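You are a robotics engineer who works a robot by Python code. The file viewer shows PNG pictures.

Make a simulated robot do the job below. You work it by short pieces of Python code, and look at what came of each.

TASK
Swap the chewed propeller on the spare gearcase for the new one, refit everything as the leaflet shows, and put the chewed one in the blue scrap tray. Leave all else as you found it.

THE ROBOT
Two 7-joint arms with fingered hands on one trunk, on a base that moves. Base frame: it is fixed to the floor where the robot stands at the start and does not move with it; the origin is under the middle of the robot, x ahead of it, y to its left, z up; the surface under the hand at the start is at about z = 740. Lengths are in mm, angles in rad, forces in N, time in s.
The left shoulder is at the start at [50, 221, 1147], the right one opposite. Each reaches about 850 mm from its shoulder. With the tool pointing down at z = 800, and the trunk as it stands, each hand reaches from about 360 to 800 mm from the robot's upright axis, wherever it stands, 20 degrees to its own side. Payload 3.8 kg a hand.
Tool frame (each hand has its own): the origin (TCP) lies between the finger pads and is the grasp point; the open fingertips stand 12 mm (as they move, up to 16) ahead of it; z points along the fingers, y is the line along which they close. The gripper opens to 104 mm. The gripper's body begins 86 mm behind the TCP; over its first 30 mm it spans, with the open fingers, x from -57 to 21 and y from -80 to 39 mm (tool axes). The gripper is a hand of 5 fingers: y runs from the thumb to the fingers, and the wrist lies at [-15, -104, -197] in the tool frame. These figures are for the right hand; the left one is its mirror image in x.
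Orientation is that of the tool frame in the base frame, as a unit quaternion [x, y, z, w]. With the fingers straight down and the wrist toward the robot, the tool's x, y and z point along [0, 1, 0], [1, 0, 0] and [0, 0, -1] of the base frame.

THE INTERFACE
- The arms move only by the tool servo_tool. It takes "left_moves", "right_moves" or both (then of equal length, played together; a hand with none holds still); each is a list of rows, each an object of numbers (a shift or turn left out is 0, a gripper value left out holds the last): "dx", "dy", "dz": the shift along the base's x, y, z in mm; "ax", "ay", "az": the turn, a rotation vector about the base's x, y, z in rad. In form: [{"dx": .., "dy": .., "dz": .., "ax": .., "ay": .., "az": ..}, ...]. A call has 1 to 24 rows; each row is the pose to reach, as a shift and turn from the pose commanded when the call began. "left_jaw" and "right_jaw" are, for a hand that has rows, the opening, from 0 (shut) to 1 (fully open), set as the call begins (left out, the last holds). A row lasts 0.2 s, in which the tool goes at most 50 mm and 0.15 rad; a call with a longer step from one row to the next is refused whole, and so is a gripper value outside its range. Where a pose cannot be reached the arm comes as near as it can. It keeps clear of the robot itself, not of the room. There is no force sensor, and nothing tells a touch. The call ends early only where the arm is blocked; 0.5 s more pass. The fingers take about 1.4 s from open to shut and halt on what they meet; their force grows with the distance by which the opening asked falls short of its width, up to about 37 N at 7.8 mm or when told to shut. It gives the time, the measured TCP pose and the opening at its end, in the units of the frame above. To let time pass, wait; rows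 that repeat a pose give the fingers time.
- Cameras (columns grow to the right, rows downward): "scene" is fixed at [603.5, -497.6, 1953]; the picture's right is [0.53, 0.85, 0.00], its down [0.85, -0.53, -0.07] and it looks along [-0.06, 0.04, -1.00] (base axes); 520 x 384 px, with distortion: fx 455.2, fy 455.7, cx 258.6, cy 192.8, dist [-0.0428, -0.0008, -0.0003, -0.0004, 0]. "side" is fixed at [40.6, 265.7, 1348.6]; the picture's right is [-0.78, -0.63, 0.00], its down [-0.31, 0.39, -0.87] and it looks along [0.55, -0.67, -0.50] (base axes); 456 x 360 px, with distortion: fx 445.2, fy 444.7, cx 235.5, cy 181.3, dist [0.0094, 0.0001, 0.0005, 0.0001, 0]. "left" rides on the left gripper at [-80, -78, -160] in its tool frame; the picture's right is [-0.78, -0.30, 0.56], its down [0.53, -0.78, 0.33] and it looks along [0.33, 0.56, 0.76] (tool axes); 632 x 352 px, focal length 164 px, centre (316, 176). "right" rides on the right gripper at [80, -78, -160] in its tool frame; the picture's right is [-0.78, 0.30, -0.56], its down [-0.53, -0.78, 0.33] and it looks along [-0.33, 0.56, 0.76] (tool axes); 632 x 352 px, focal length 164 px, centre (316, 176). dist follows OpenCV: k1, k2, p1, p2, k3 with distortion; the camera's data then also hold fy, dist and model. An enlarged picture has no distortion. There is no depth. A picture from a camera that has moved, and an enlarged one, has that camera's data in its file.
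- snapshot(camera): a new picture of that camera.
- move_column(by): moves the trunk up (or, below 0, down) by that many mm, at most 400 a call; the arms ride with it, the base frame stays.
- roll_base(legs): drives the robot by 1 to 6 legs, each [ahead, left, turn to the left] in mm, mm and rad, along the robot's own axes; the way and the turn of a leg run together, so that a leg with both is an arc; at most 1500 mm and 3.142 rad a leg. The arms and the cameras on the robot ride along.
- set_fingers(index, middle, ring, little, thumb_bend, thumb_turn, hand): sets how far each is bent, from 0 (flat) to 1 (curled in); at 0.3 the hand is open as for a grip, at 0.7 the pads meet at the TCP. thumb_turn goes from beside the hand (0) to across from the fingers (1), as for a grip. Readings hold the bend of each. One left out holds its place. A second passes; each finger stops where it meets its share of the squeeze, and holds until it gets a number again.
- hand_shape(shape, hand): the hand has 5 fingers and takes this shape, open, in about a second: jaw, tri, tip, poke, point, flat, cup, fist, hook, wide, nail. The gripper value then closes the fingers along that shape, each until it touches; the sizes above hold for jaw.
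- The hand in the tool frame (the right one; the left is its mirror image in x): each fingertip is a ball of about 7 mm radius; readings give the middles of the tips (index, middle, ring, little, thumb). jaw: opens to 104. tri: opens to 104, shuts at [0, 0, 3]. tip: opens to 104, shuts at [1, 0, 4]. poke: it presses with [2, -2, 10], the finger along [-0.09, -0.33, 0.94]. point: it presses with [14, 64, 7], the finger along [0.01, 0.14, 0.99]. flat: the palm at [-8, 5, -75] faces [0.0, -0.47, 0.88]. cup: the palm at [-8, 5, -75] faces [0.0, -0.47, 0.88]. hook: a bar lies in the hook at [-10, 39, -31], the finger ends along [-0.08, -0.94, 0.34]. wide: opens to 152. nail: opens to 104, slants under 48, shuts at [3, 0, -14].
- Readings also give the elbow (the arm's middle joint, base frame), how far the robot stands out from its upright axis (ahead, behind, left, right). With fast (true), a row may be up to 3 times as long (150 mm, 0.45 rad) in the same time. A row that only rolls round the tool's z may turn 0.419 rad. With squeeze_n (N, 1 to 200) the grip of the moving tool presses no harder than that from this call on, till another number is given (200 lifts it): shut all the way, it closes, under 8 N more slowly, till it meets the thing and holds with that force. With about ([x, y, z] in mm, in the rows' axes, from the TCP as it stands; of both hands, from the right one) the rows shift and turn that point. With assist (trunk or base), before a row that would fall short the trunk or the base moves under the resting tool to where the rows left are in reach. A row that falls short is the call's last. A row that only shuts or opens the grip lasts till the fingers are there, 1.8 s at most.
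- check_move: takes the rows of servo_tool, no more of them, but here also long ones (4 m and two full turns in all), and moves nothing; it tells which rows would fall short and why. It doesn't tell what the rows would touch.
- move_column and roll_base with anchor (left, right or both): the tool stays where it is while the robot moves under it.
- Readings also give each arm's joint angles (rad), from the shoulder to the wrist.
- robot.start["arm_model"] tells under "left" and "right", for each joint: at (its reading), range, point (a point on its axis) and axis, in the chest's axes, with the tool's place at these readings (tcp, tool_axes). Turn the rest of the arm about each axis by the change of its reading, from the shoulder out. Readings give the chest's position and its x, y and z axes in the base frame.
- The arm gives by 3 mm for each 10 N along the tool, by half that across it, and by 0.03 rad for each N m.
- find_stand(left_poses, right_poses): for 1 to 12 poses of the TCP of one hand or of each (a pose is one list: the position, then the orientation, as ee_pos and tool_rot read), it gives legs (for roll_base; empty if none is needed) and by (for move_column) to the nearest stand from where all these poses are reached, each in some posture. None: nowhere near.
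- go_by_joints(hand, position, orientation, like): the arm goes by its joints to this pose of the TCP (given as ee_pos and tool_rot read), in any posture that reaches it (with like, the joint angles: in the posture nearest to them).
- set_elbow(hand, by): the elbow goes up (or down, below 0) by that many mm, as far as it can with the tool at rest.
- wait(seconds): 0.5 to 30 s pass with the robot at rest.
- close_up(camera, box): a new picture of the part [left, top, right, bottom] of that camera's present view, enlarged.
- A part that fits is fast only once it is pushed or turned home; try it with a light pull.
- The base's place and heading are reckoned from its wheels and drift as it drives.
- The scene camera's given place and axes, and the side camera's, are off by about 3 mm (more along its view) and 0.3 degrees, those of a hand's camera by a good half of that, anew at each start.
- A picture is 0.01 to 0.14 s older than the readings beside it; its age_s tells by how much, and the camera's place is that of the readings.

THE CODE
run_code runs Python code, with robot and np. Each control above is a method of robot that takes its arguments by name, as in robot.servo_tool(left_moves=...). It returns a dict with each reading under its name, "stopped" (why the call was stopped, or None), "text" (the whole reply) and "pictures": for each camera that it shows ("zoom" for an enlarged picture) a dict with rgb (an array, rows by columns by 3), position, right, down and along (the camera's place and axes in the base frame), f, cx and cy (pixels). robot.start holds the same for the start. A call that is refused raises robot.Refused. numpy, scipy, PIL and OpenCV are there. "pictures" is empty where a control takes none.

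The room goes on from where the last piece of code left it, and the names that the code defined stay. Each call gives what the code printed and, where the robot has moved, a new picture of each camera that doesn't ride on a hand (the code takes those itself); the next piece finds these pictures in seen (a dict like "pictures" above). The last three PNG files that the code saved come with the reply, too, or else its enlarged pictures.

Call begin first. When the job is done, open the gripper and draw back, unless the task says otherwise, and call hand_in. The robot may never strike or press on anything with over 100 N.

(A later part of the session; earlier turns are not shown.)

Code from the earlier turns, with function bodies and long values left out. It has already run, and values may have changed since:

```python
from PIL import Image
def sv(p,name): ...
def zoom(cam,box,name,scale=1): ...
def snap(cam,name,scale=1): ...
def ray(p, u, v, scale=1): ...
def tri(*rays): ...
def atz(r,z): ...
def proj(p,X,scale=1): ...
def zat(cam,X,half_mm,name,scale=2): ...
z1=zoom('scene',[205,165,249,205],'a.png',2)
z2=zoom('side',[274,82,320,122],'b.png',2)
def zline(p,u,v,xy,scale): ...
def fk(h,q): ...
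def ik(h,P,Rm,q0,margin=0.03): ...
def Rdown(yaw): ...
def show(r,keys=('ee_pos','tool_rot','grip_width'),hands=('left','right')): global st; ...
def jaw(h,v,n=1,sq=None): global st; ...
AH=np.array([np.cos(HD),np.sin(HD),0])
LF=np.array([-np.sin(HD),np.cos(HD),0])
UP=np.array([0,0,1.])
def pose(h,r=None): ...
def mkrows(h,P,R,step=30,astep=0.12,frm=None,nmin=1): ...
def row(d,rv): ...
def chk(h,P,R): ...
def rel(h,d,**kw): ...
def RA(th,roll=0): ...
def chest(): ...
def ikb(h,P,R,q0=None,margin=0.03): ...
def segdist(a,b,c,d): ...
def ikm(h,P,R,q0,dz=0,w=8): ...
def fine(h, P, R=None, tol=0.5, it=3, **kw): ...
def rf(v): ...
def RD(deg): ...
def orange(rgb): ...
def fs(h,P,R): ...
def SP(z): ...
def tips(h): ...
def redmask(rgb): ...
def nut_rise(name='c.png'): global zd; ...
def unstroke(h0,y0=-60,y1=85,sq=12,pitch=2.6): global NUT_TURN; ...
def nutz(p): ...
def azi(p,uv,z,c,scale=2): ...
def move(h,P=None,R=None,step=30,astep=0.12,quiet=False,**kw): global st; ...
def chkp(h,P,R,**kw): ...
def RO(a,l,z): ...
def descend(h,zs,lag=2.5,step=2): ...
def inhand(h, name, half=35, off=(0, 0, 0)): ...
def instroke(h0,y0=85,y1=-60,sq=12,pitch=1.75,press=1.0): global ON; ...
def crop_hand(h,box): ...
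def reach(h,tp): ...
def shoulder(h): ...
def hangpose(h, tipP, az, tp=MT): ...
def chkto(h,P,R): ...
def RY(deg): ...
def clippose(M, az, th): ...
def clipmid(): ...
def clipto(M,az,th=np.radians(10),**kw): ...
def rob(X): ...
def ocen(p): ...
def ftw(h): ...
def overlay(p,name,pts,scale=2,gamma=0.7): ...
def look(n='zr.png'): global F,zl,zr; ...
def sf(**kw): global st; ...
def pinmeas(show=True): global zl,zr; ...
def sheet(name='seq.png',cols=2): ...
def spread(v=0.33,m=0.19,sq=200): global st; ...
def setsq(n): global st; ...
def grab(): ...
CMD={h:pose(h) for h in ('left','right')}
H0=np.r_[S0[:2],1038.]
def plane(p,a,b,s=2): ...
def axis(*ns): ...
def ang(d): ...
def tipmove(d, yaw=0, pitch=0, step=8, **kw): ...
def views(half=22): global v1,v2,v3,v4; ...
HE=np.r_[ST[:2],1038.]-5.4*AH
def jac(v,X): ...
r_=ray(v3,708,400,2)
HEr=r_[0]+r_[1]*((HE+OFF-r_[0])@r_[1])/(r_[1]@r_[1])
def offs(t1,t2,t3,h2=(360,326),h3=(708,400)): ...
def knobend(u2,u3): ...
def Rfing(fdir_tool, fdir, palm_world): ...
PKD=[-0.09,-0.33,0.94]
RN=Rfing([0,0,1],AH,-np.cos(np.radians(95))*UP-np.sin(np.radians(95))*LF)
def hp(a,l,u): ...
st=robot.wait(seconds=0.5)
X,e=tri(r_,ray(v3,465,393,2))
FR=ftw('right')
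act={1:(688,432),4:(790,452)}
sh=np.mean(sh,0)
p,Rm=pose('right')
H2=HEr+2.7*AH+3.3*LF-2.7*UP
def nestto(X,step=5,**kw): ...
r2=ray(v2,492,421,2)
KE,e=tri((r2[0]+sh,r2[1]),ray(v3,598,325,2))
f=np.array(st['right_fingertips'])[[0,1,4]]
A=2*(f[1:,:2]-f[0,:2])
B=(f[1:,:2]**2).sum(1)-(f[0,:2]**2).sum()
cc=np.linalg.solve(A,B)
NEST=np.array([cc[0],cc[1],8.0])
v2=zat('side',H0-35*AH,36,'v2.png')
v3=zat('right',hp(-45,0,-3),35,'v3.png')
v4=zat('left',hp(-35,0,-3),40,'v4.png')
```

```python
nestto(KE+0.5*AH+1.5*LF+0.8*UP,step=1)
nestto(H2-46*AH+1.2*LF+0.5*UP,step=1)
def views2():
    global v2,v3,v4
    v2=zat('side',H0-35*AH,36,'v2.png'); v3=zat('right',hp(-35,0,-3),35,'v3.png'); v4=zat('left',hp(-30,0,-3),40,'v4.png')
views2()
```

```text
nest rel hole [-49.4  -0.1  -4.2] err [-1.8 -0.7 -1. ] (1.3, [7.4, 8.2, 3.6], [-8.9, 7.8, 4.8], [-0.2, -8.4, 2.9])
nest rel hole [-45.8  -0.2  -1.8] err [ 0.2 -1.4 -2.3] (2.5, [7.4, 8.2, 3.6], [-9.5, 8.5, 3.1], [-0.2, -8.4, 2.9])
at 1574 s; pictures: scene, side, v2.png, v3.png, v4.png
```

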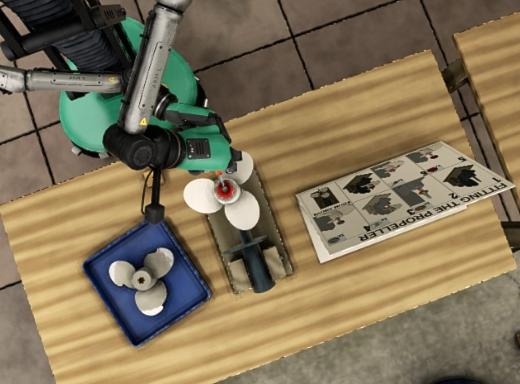

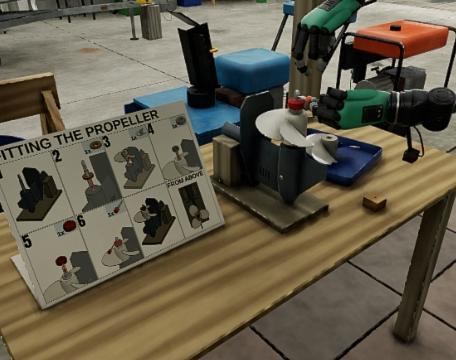

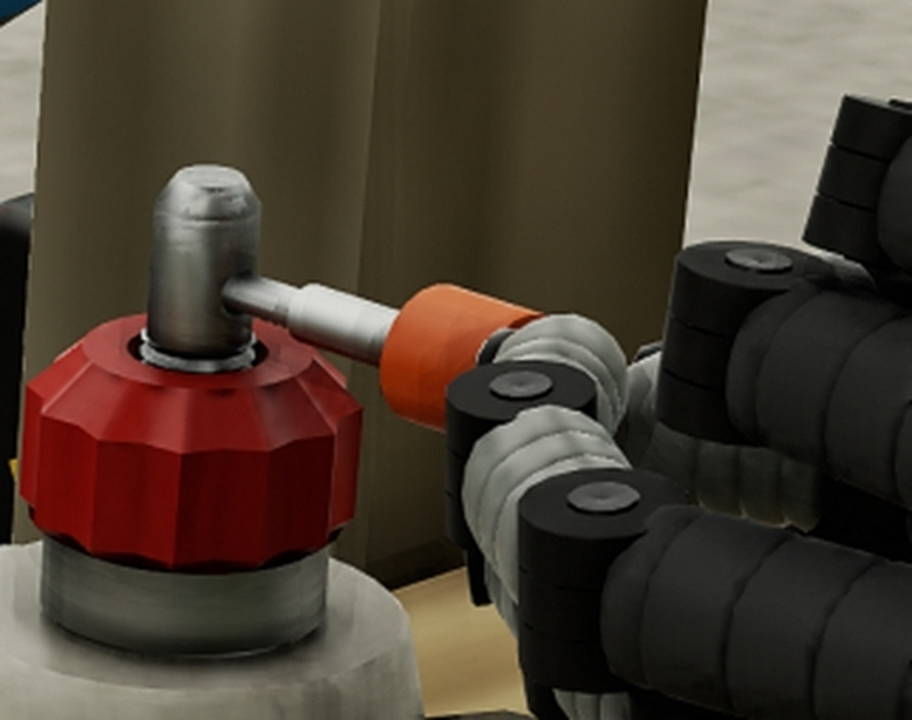

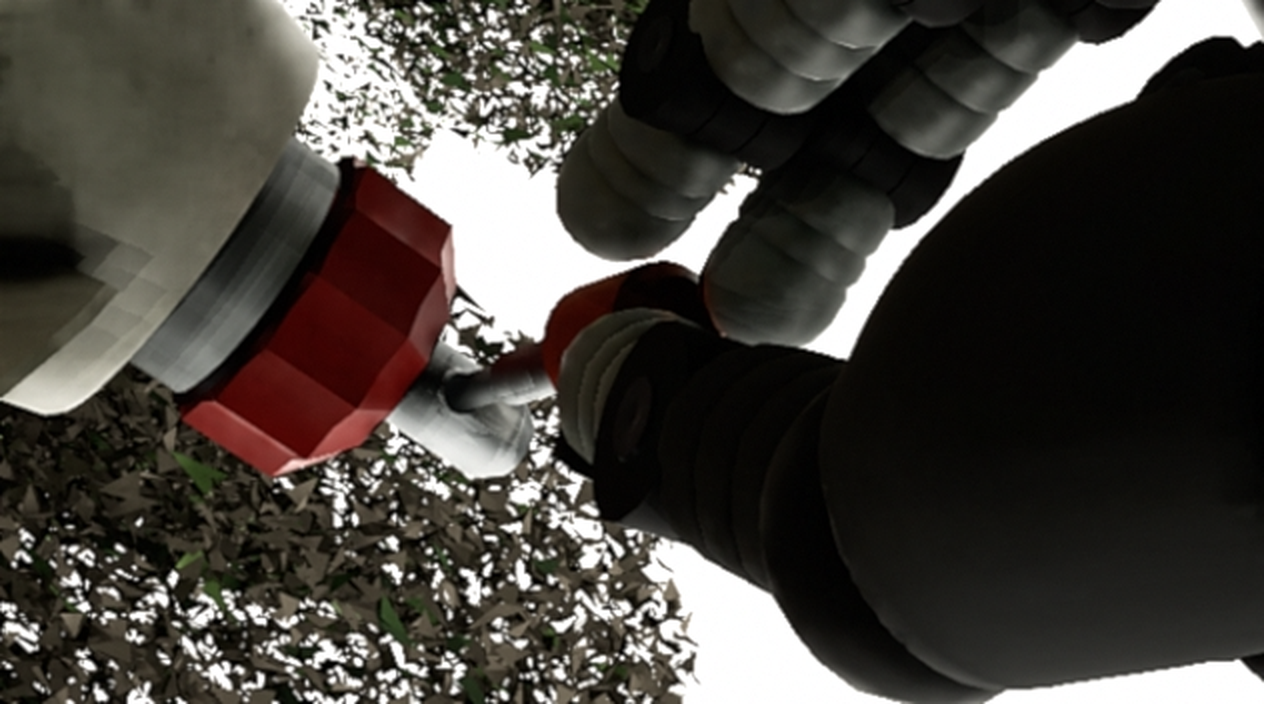

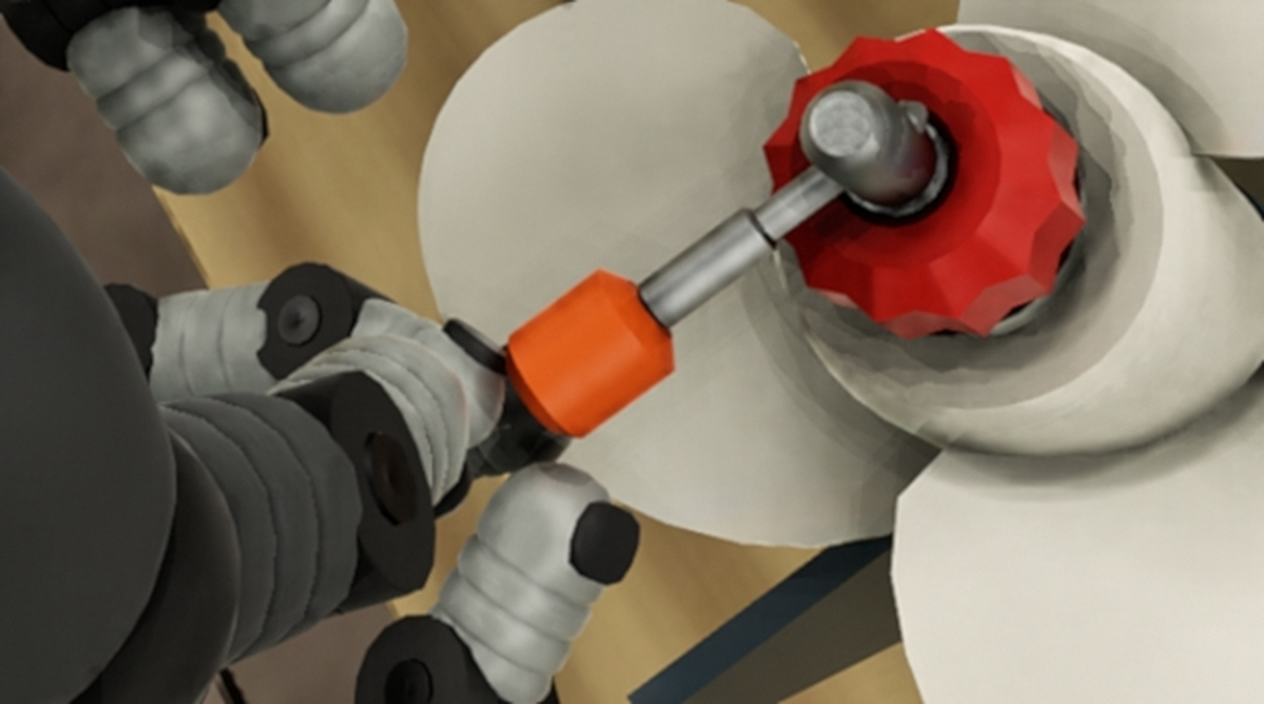

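```python
nestto(H2-40*AH+1.2*LF+0.3*UP,step=1)
views2()
```

```text
nest rel hole [-42.8   2.4  -0.6] err [-2.8  1.2 -0.9] (1.8, [7.4, 8.2, 3.6], [-8.4, 5.7, 2.6], [-0.2, -8.4, 2.9])
at 1576 s; pictures: scene, side, v2.png, v3.png, v4.png
```

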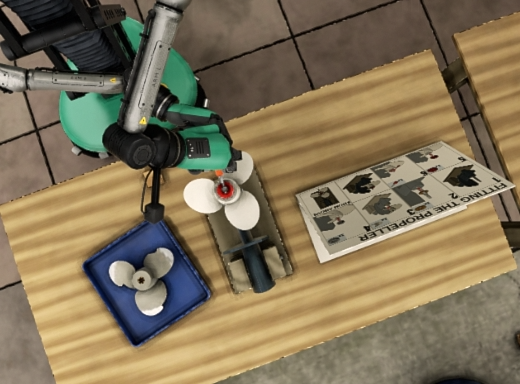

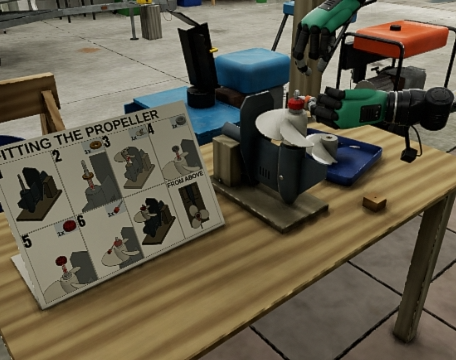

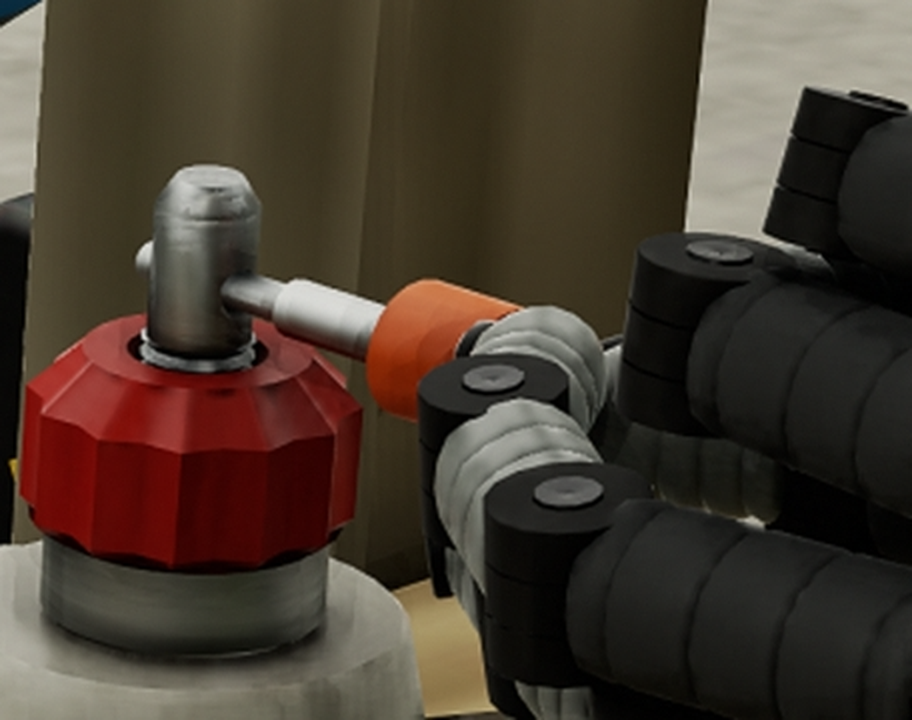

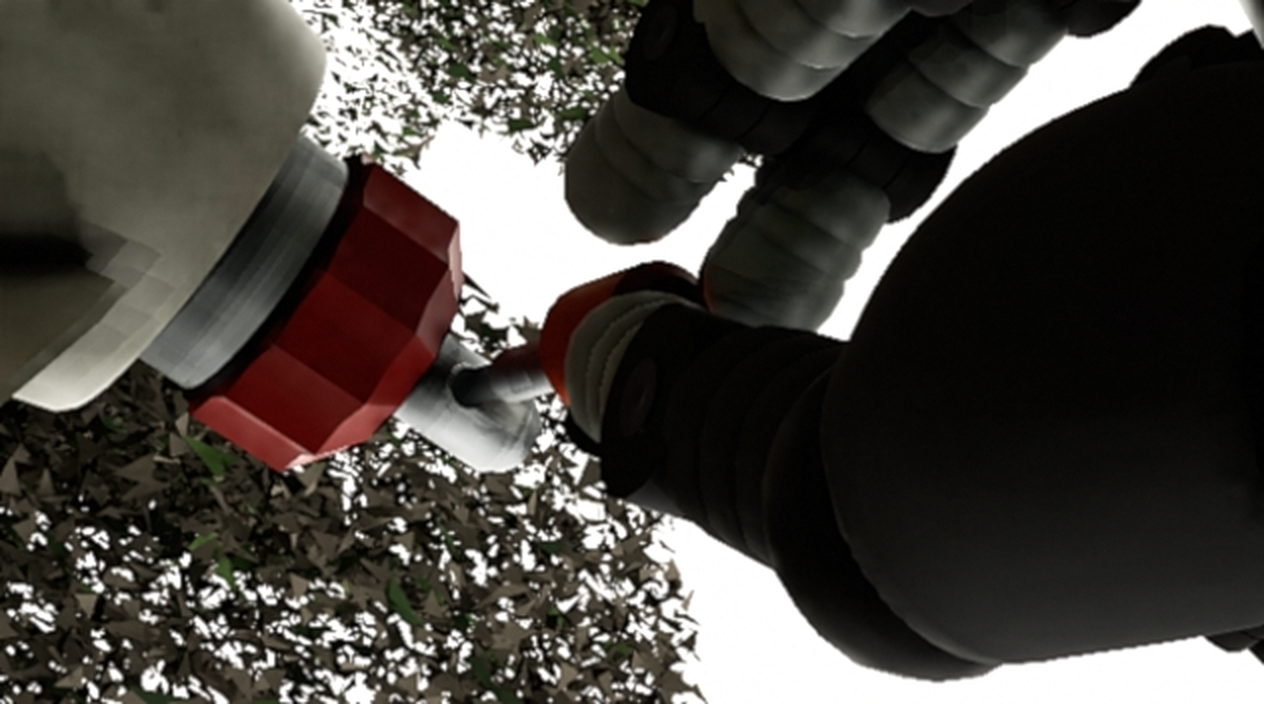

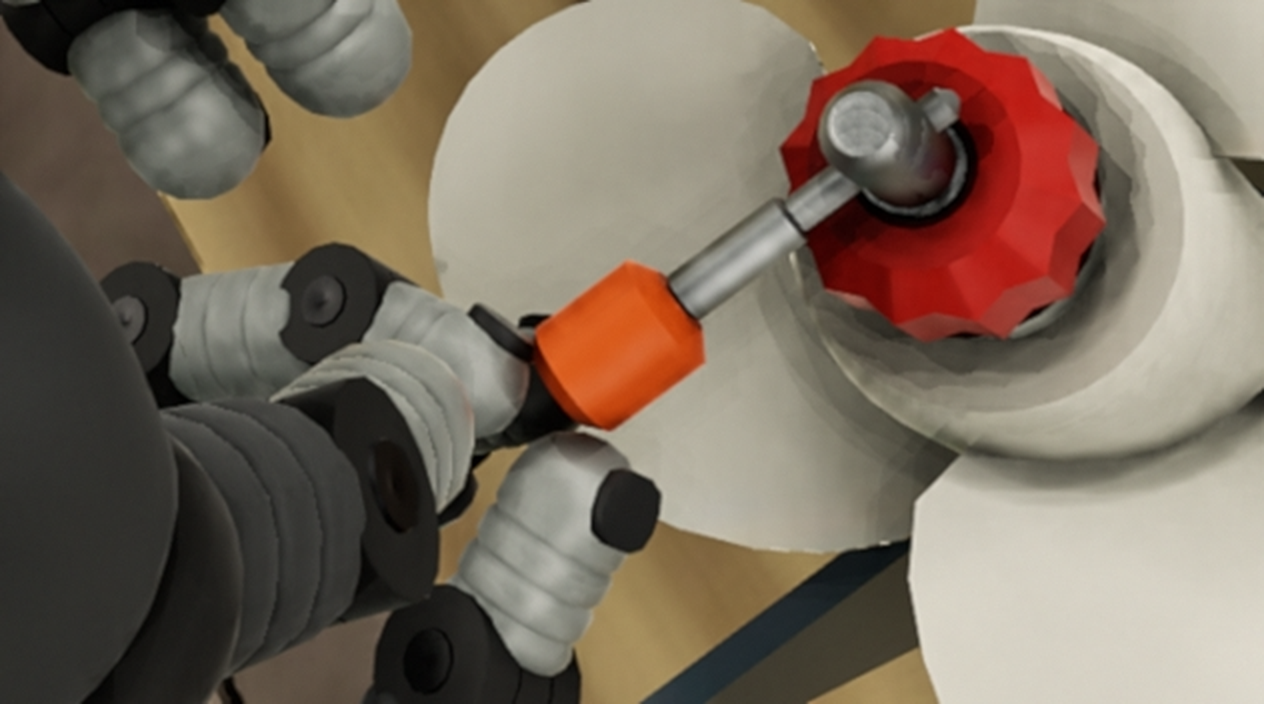

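```python
nestto(H2-36*AH+0.5*LF+1.0*UP,step=0.8)
views2()
```

```text
nest rel hole [-42.4   0.4   0.1] err [-6.4 -0.1 -0.9] (2.3, [7.4, 8.2, 3.6], [-9.1, 7.6, 3.2], [-0.2, -8.4, 2.9])
at 1577 s; pictures: scene, side, v2.png, v3.png, v4.png
```

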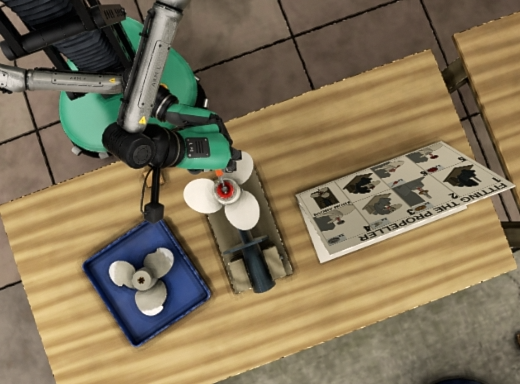

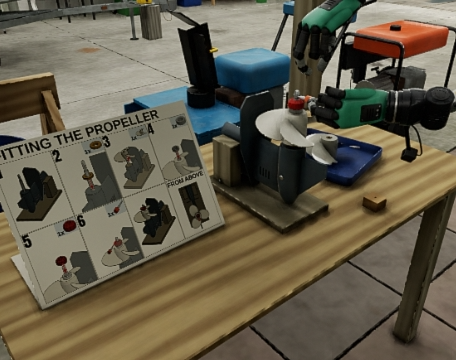

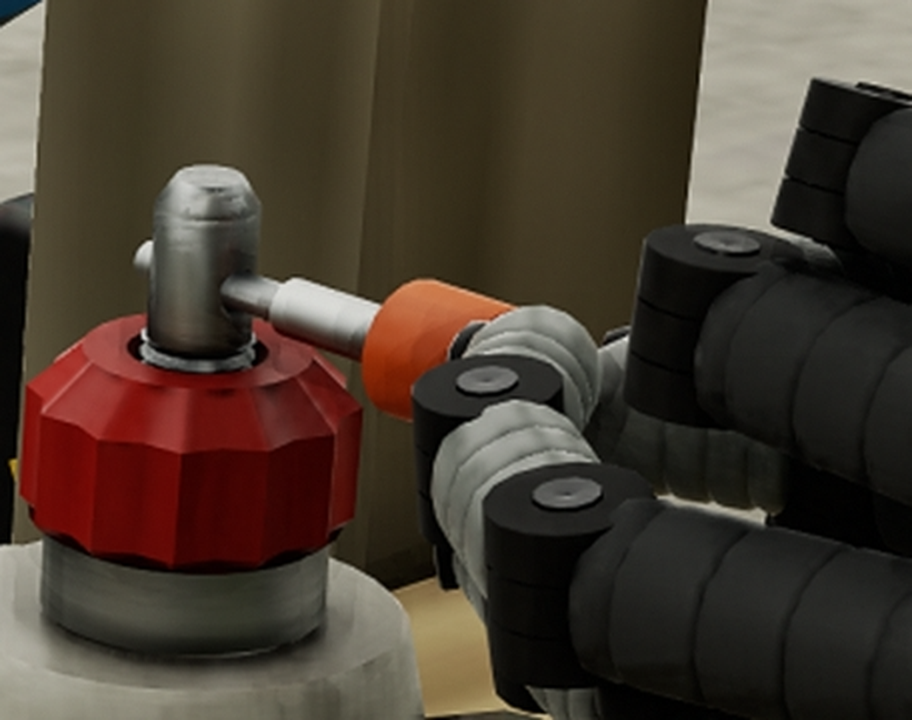

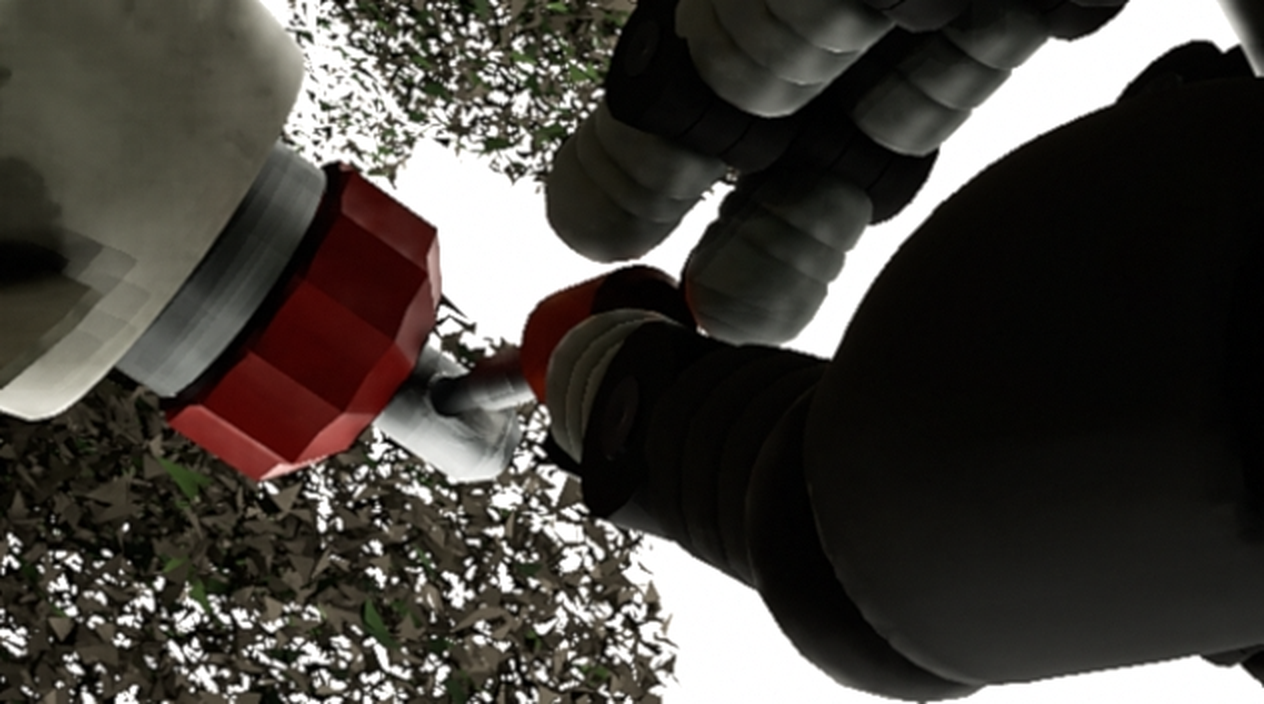

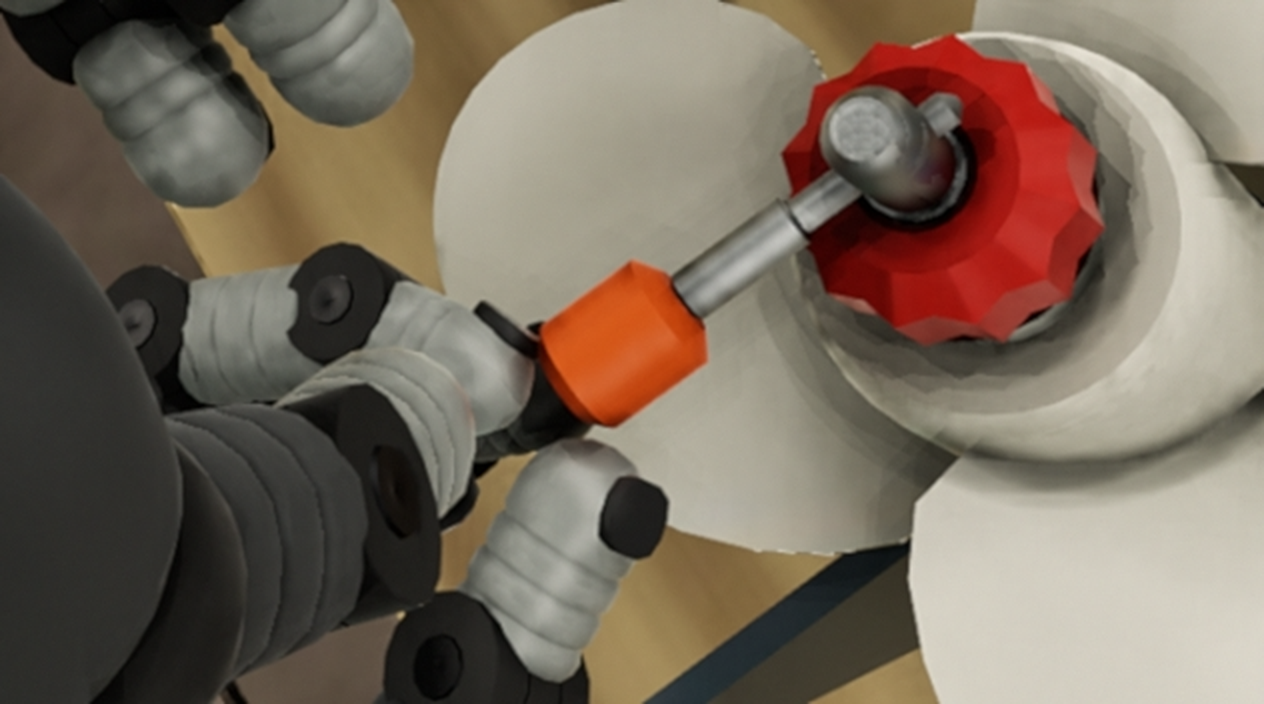

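```python
n2=plane(v2,(146,259),(365,335)); n4=plane(v4,(948,108),(689,296))
print('loaded',ang(axis(n2,n4)))
nestto(H2-52*AH+0.5*LF+0.5*UP,step=2)
v1=zat('scene',H0-12*AH,30,'v1.png'); v2=zat('side',H0-20*AH,30,'v2.png'); v4=zat('left',hp(-15,0,-3),35,'v4.png')
```

```text
loaded yaw -2.0 pitch -1.4
nest rel hole [-53.   -0.7  -1.2] err [-1.  -1.2 -1.7] (2.6, [7.4, 8.2, 3.6], [-9.0, 9.3, 3.6], [0.6, -10.5, 2.6])
at 1579 s; pictures: scene, side, v1.png, v2.png, v4.png
```

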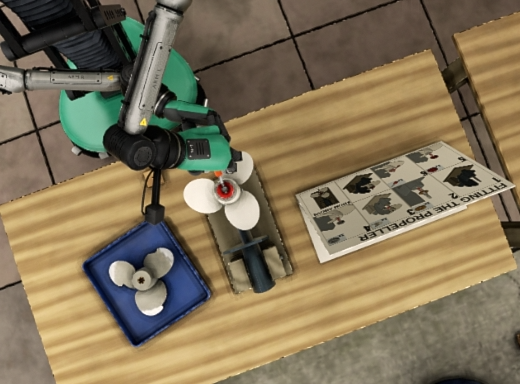

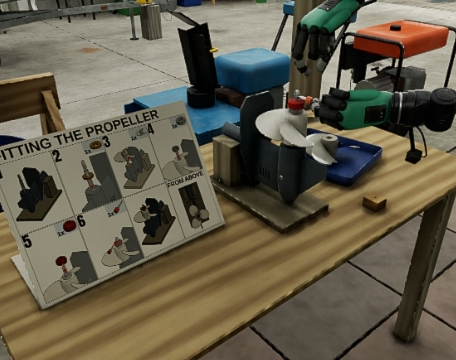

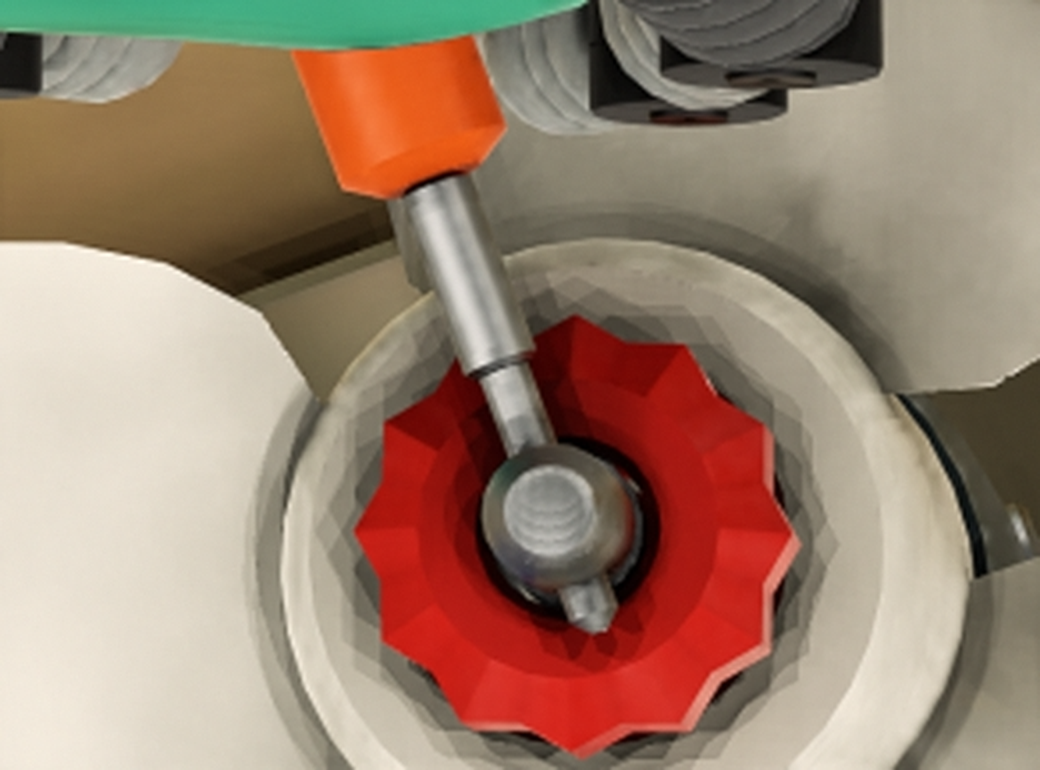

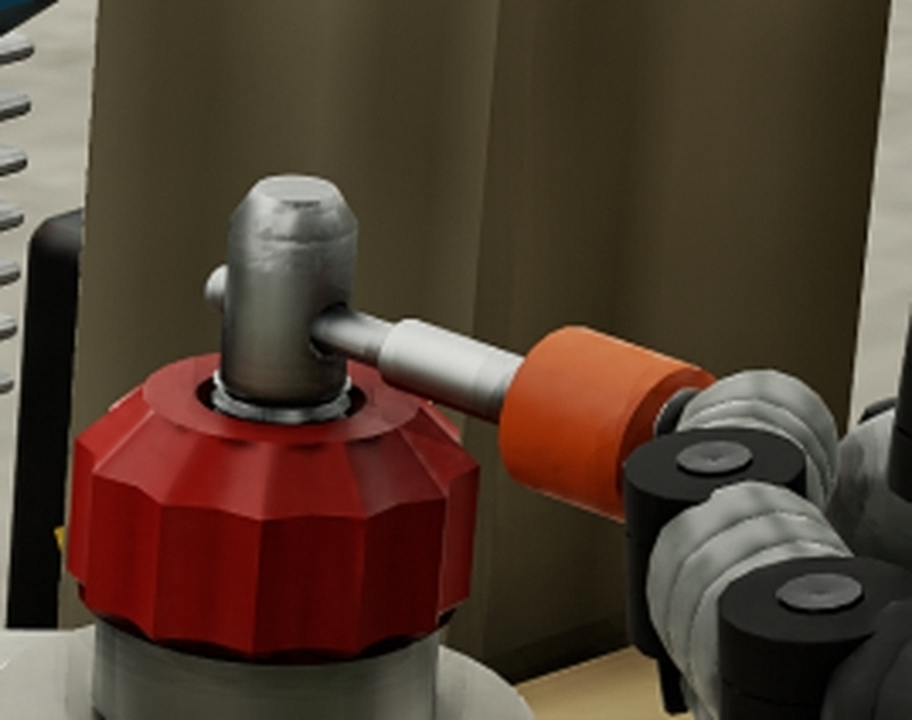

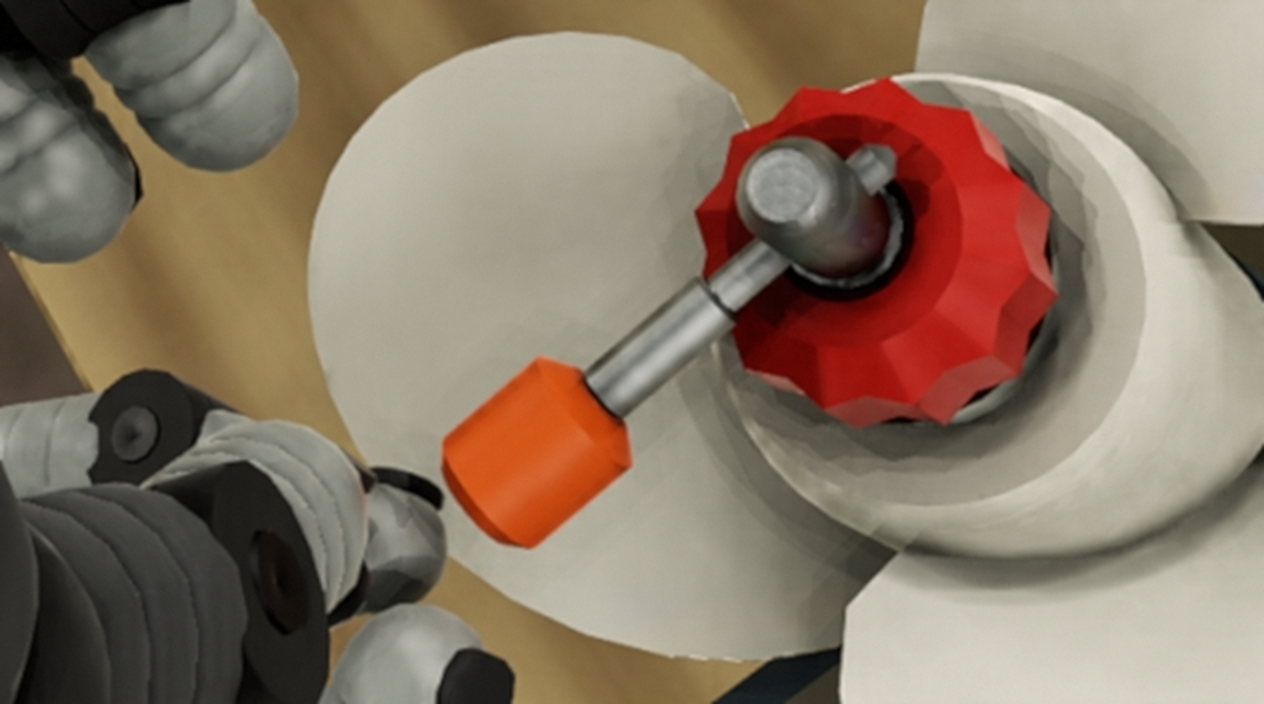

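```python
n1=zoom('scene',[205,165,249,205],'n1.png',2); n2_=zoom('side',[274,82,320,122],'n2.png',2)
def side_by_side(ps,name,scale=1.3):
    im=np.hstack([p['rgb'] for p in ps]); Image.fromarray(im).resize((int(im.shape[1]*scale),int(im.shape[0]*scale)),Image.LANCZOS).save(name)
side_by_side([z1,n1],'c1.png'); side_by_side([z2,n2_],'c2.png')
```

```text
at 1579 s; pictures: n2.png, c1.png, c2.png
```

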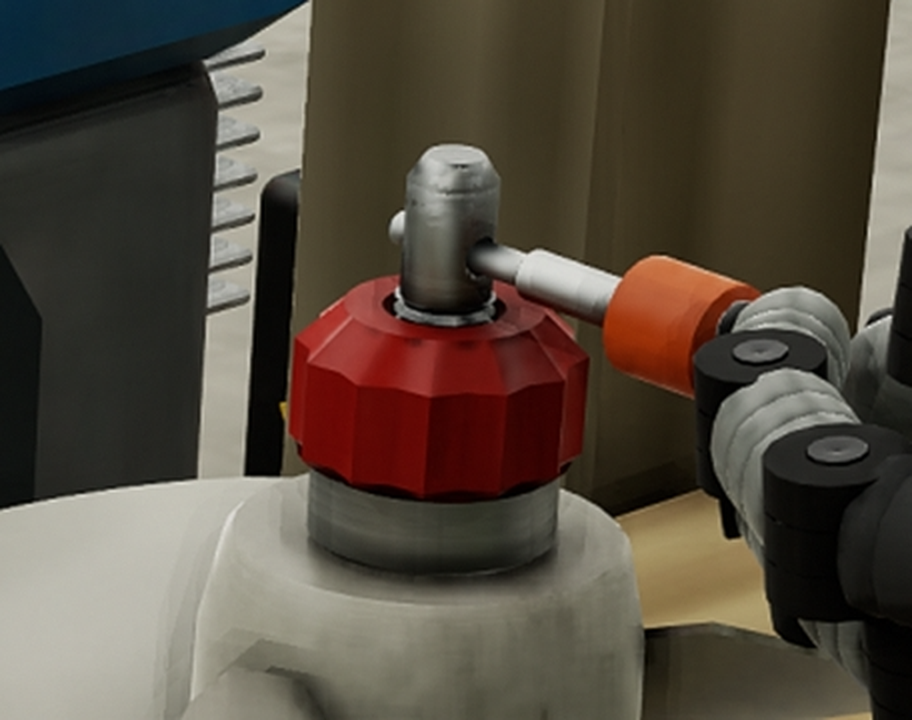

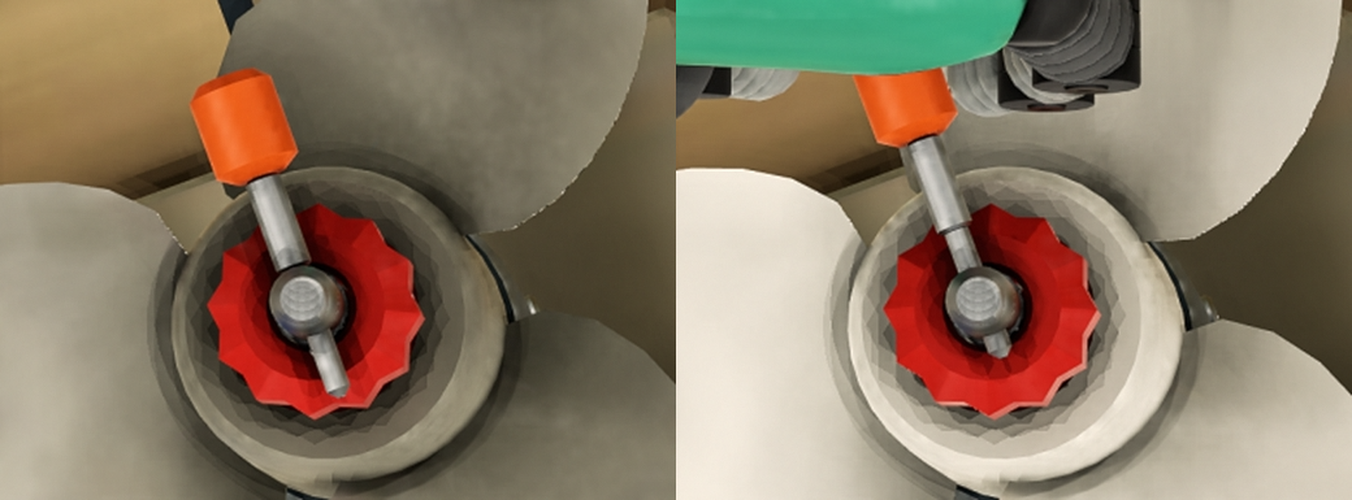

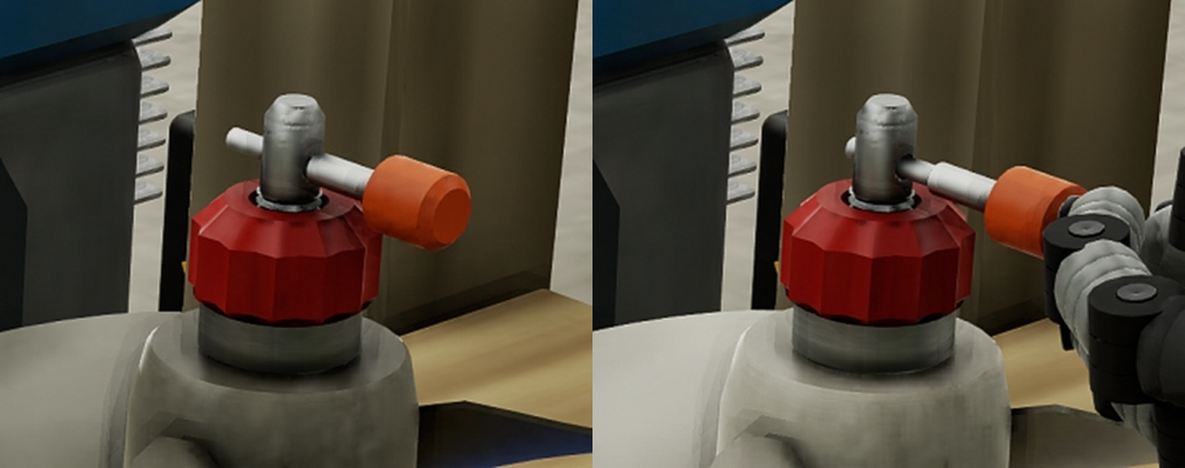

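```python
nestto(H2-85*AH,step=10)
move('left',CMD['left'][0]+[0,0,25],None,step=15)
setsq(200); st=robot.hand_shape(shape='poke',hand='right'); st=robot.wait(seconds=1); print(st['right_fingertips'])
fd=np.cos(np.radians(4))*AH+np.sin(np.radians(4))*LF
RN=Rfing(PKD,fd,-np.cos(np.radians(92))*UP-np.sin(np.radians(92))*LF)
NEST=np.array(st['right_fingertips'][0])+7*RN.T@AH; print(NEST)
print(chkto('right',H2-25*AH-RN@NEST,RN))
nestto(H2-70*AH+1*LF+0.8*UP,step=10,astep=0.08)
nestto(H2-48*AH+1*LF+0.8*UP,step=4)
views2()
FR=ftw('right'); overlay(v3,'v3.png',[(FR[0],7,'cyan'),(H2,2.3,'yellow'),(H2-39.5*AH,5.3,'white')])
```

```text
nest rel hole [-83.9  -1.5  -1.3] err [ 1.1 -1.5 -1.3] (2.6, [7.4, 8.2, 3.6], [-9.0, 9.3, 3.6], [0.6, -10.5, 2.6])
left t=1581.6 pos [ 479.2 -510.6 1128.2] err [ 0.69 -0.98  1.07] roterr [ 0.12 -0.03  0.19] w 20.4
[[2.4, -0.7, 4.0], [-9.1, -2.5, -46.6], [-24.9, -7.6, -54.9], [-37.2, -9.0, -61.8], [6.2, -3.3, -41.2]]
[ 1.8  -3.46 10.4 ]
every row is in reach
nest rel hole [-69.2   0.8  -1. ] err [ 0.8 -0.2 -1.8] (0.0, [2.8, 0.3, 2.9], [-9.1, -2.5, -46.6], [5.3, -4.0, -41.0])
nest rel hole [-46.4   0.6  -0.4] err [ 1.6 -0.4 -1.2] (0.0, [2.8, 0.3, 2.9], [-9.1, -2.5, -46.6], [5.3, -4.0, -41.0])
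at 1588 s; pictures: scene, side, v2.png, v4.png, v3.png
```

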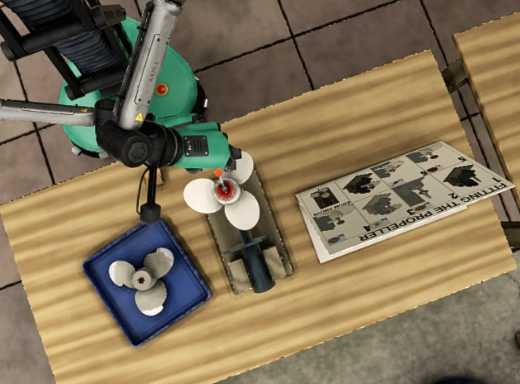

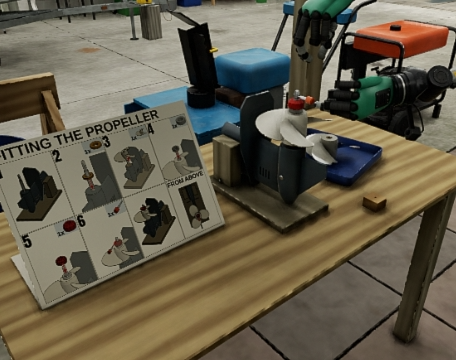

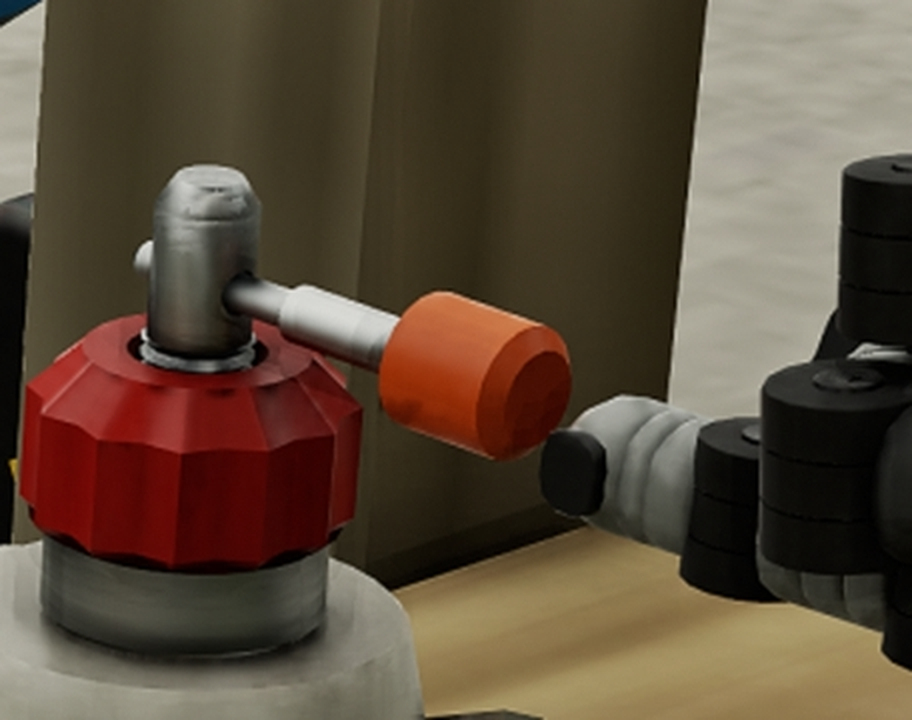

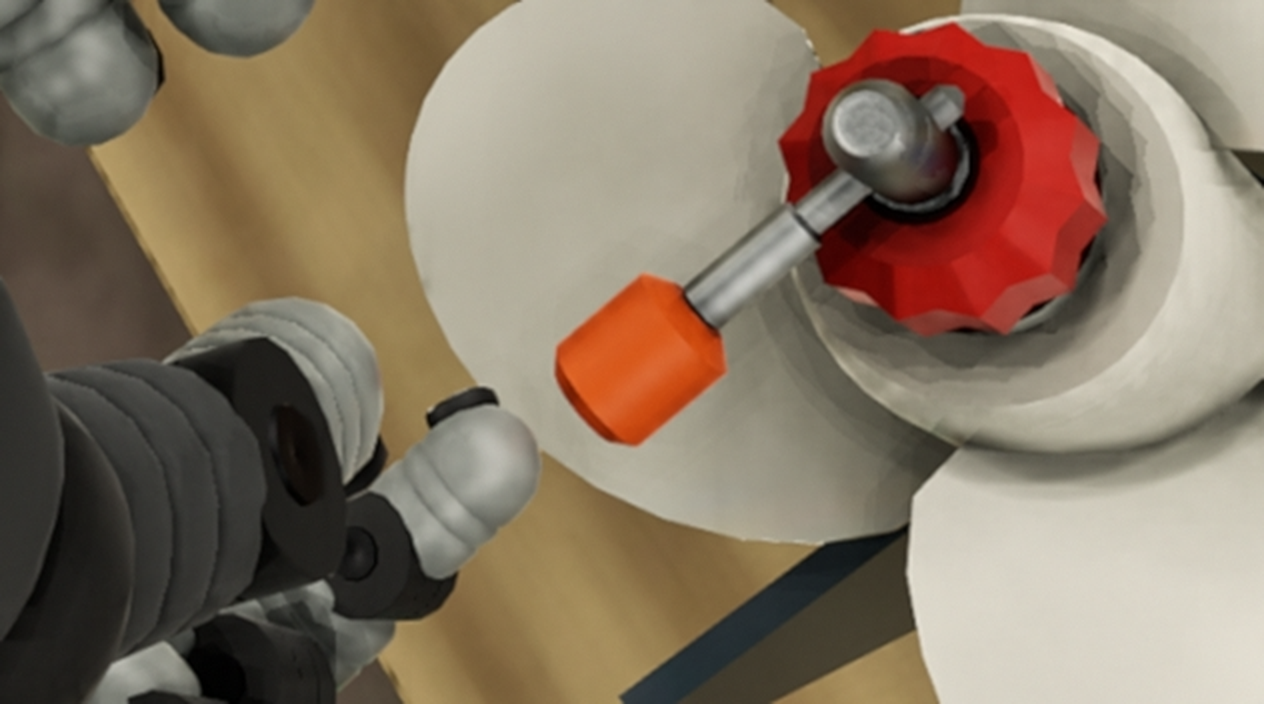

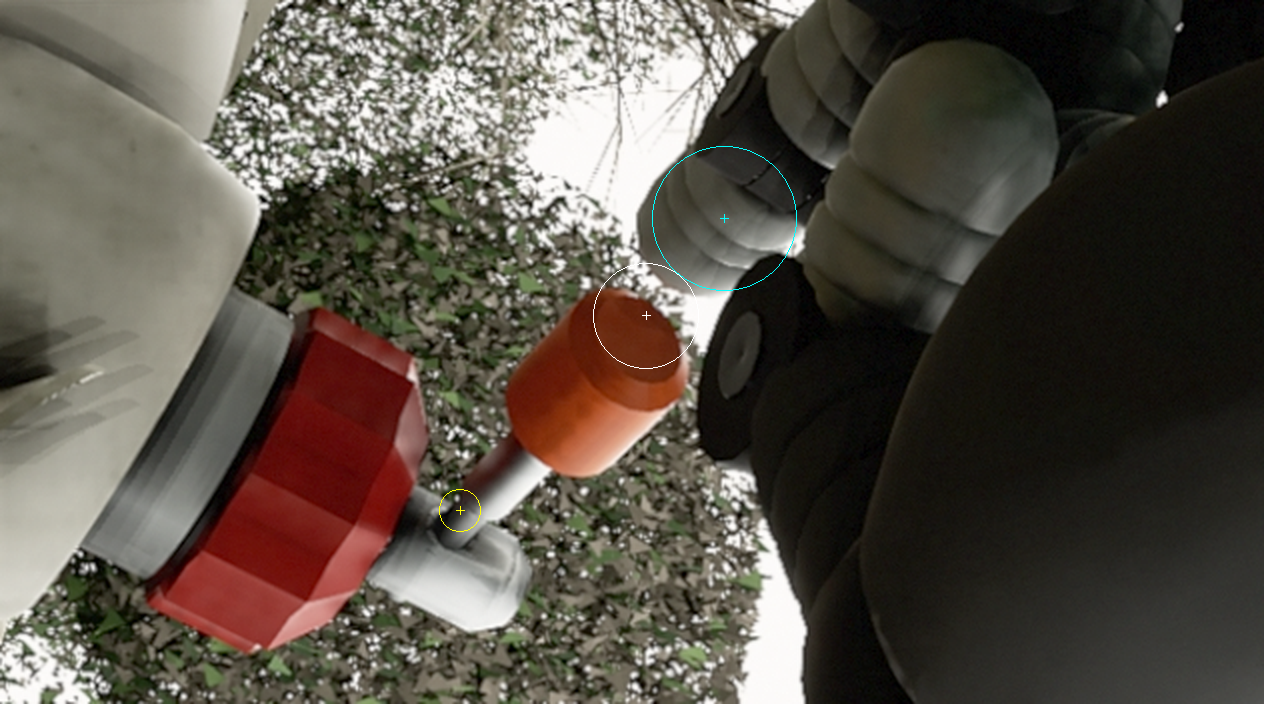

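```python
def diff(pairs):
    A=[];B=[]
    for v,X,a_,b_ in pairs:
        A.append(jac(v,X)); B.append(np.array(a_,float)-np.array(b_))
    A=np.vstack(A);B=np.hstack(B); x=np.linalg.lstsq(A,B,rcond=None)[0]; return x.round(2),(A@x-B).round(1)
x,e=diff([(v2,HE-46*AH,(622,458),(535,398)),(v4,H2-46*AH,(485,460),(592,410)),(v3,H2-46*AH,(709,225),(636,335))]); print(x,e)
T=H2-48*AH+1*LF+0.8*UP
T=T+(-x[0]-7-0.5)*AH-x[1]*LF-x[2]*UP
nestto(T,step=1.5)
views2()
```

```text
[-14.5    3.38  -1.25] [-1.7 -1.3 -0.3  2.3 -0.6 -1. ]
nest rel hole [-40.3  -4.   -0. ] err [ 0.7 -1.6 -2.1] (0.0, [2.8, 0.3, 2.9], [-9.1, -2.5, -46.6], [5.3, -4.0, -41.0])
at 1590 s; pictures: scene, side, v2.png, v3.png, v4.png
```

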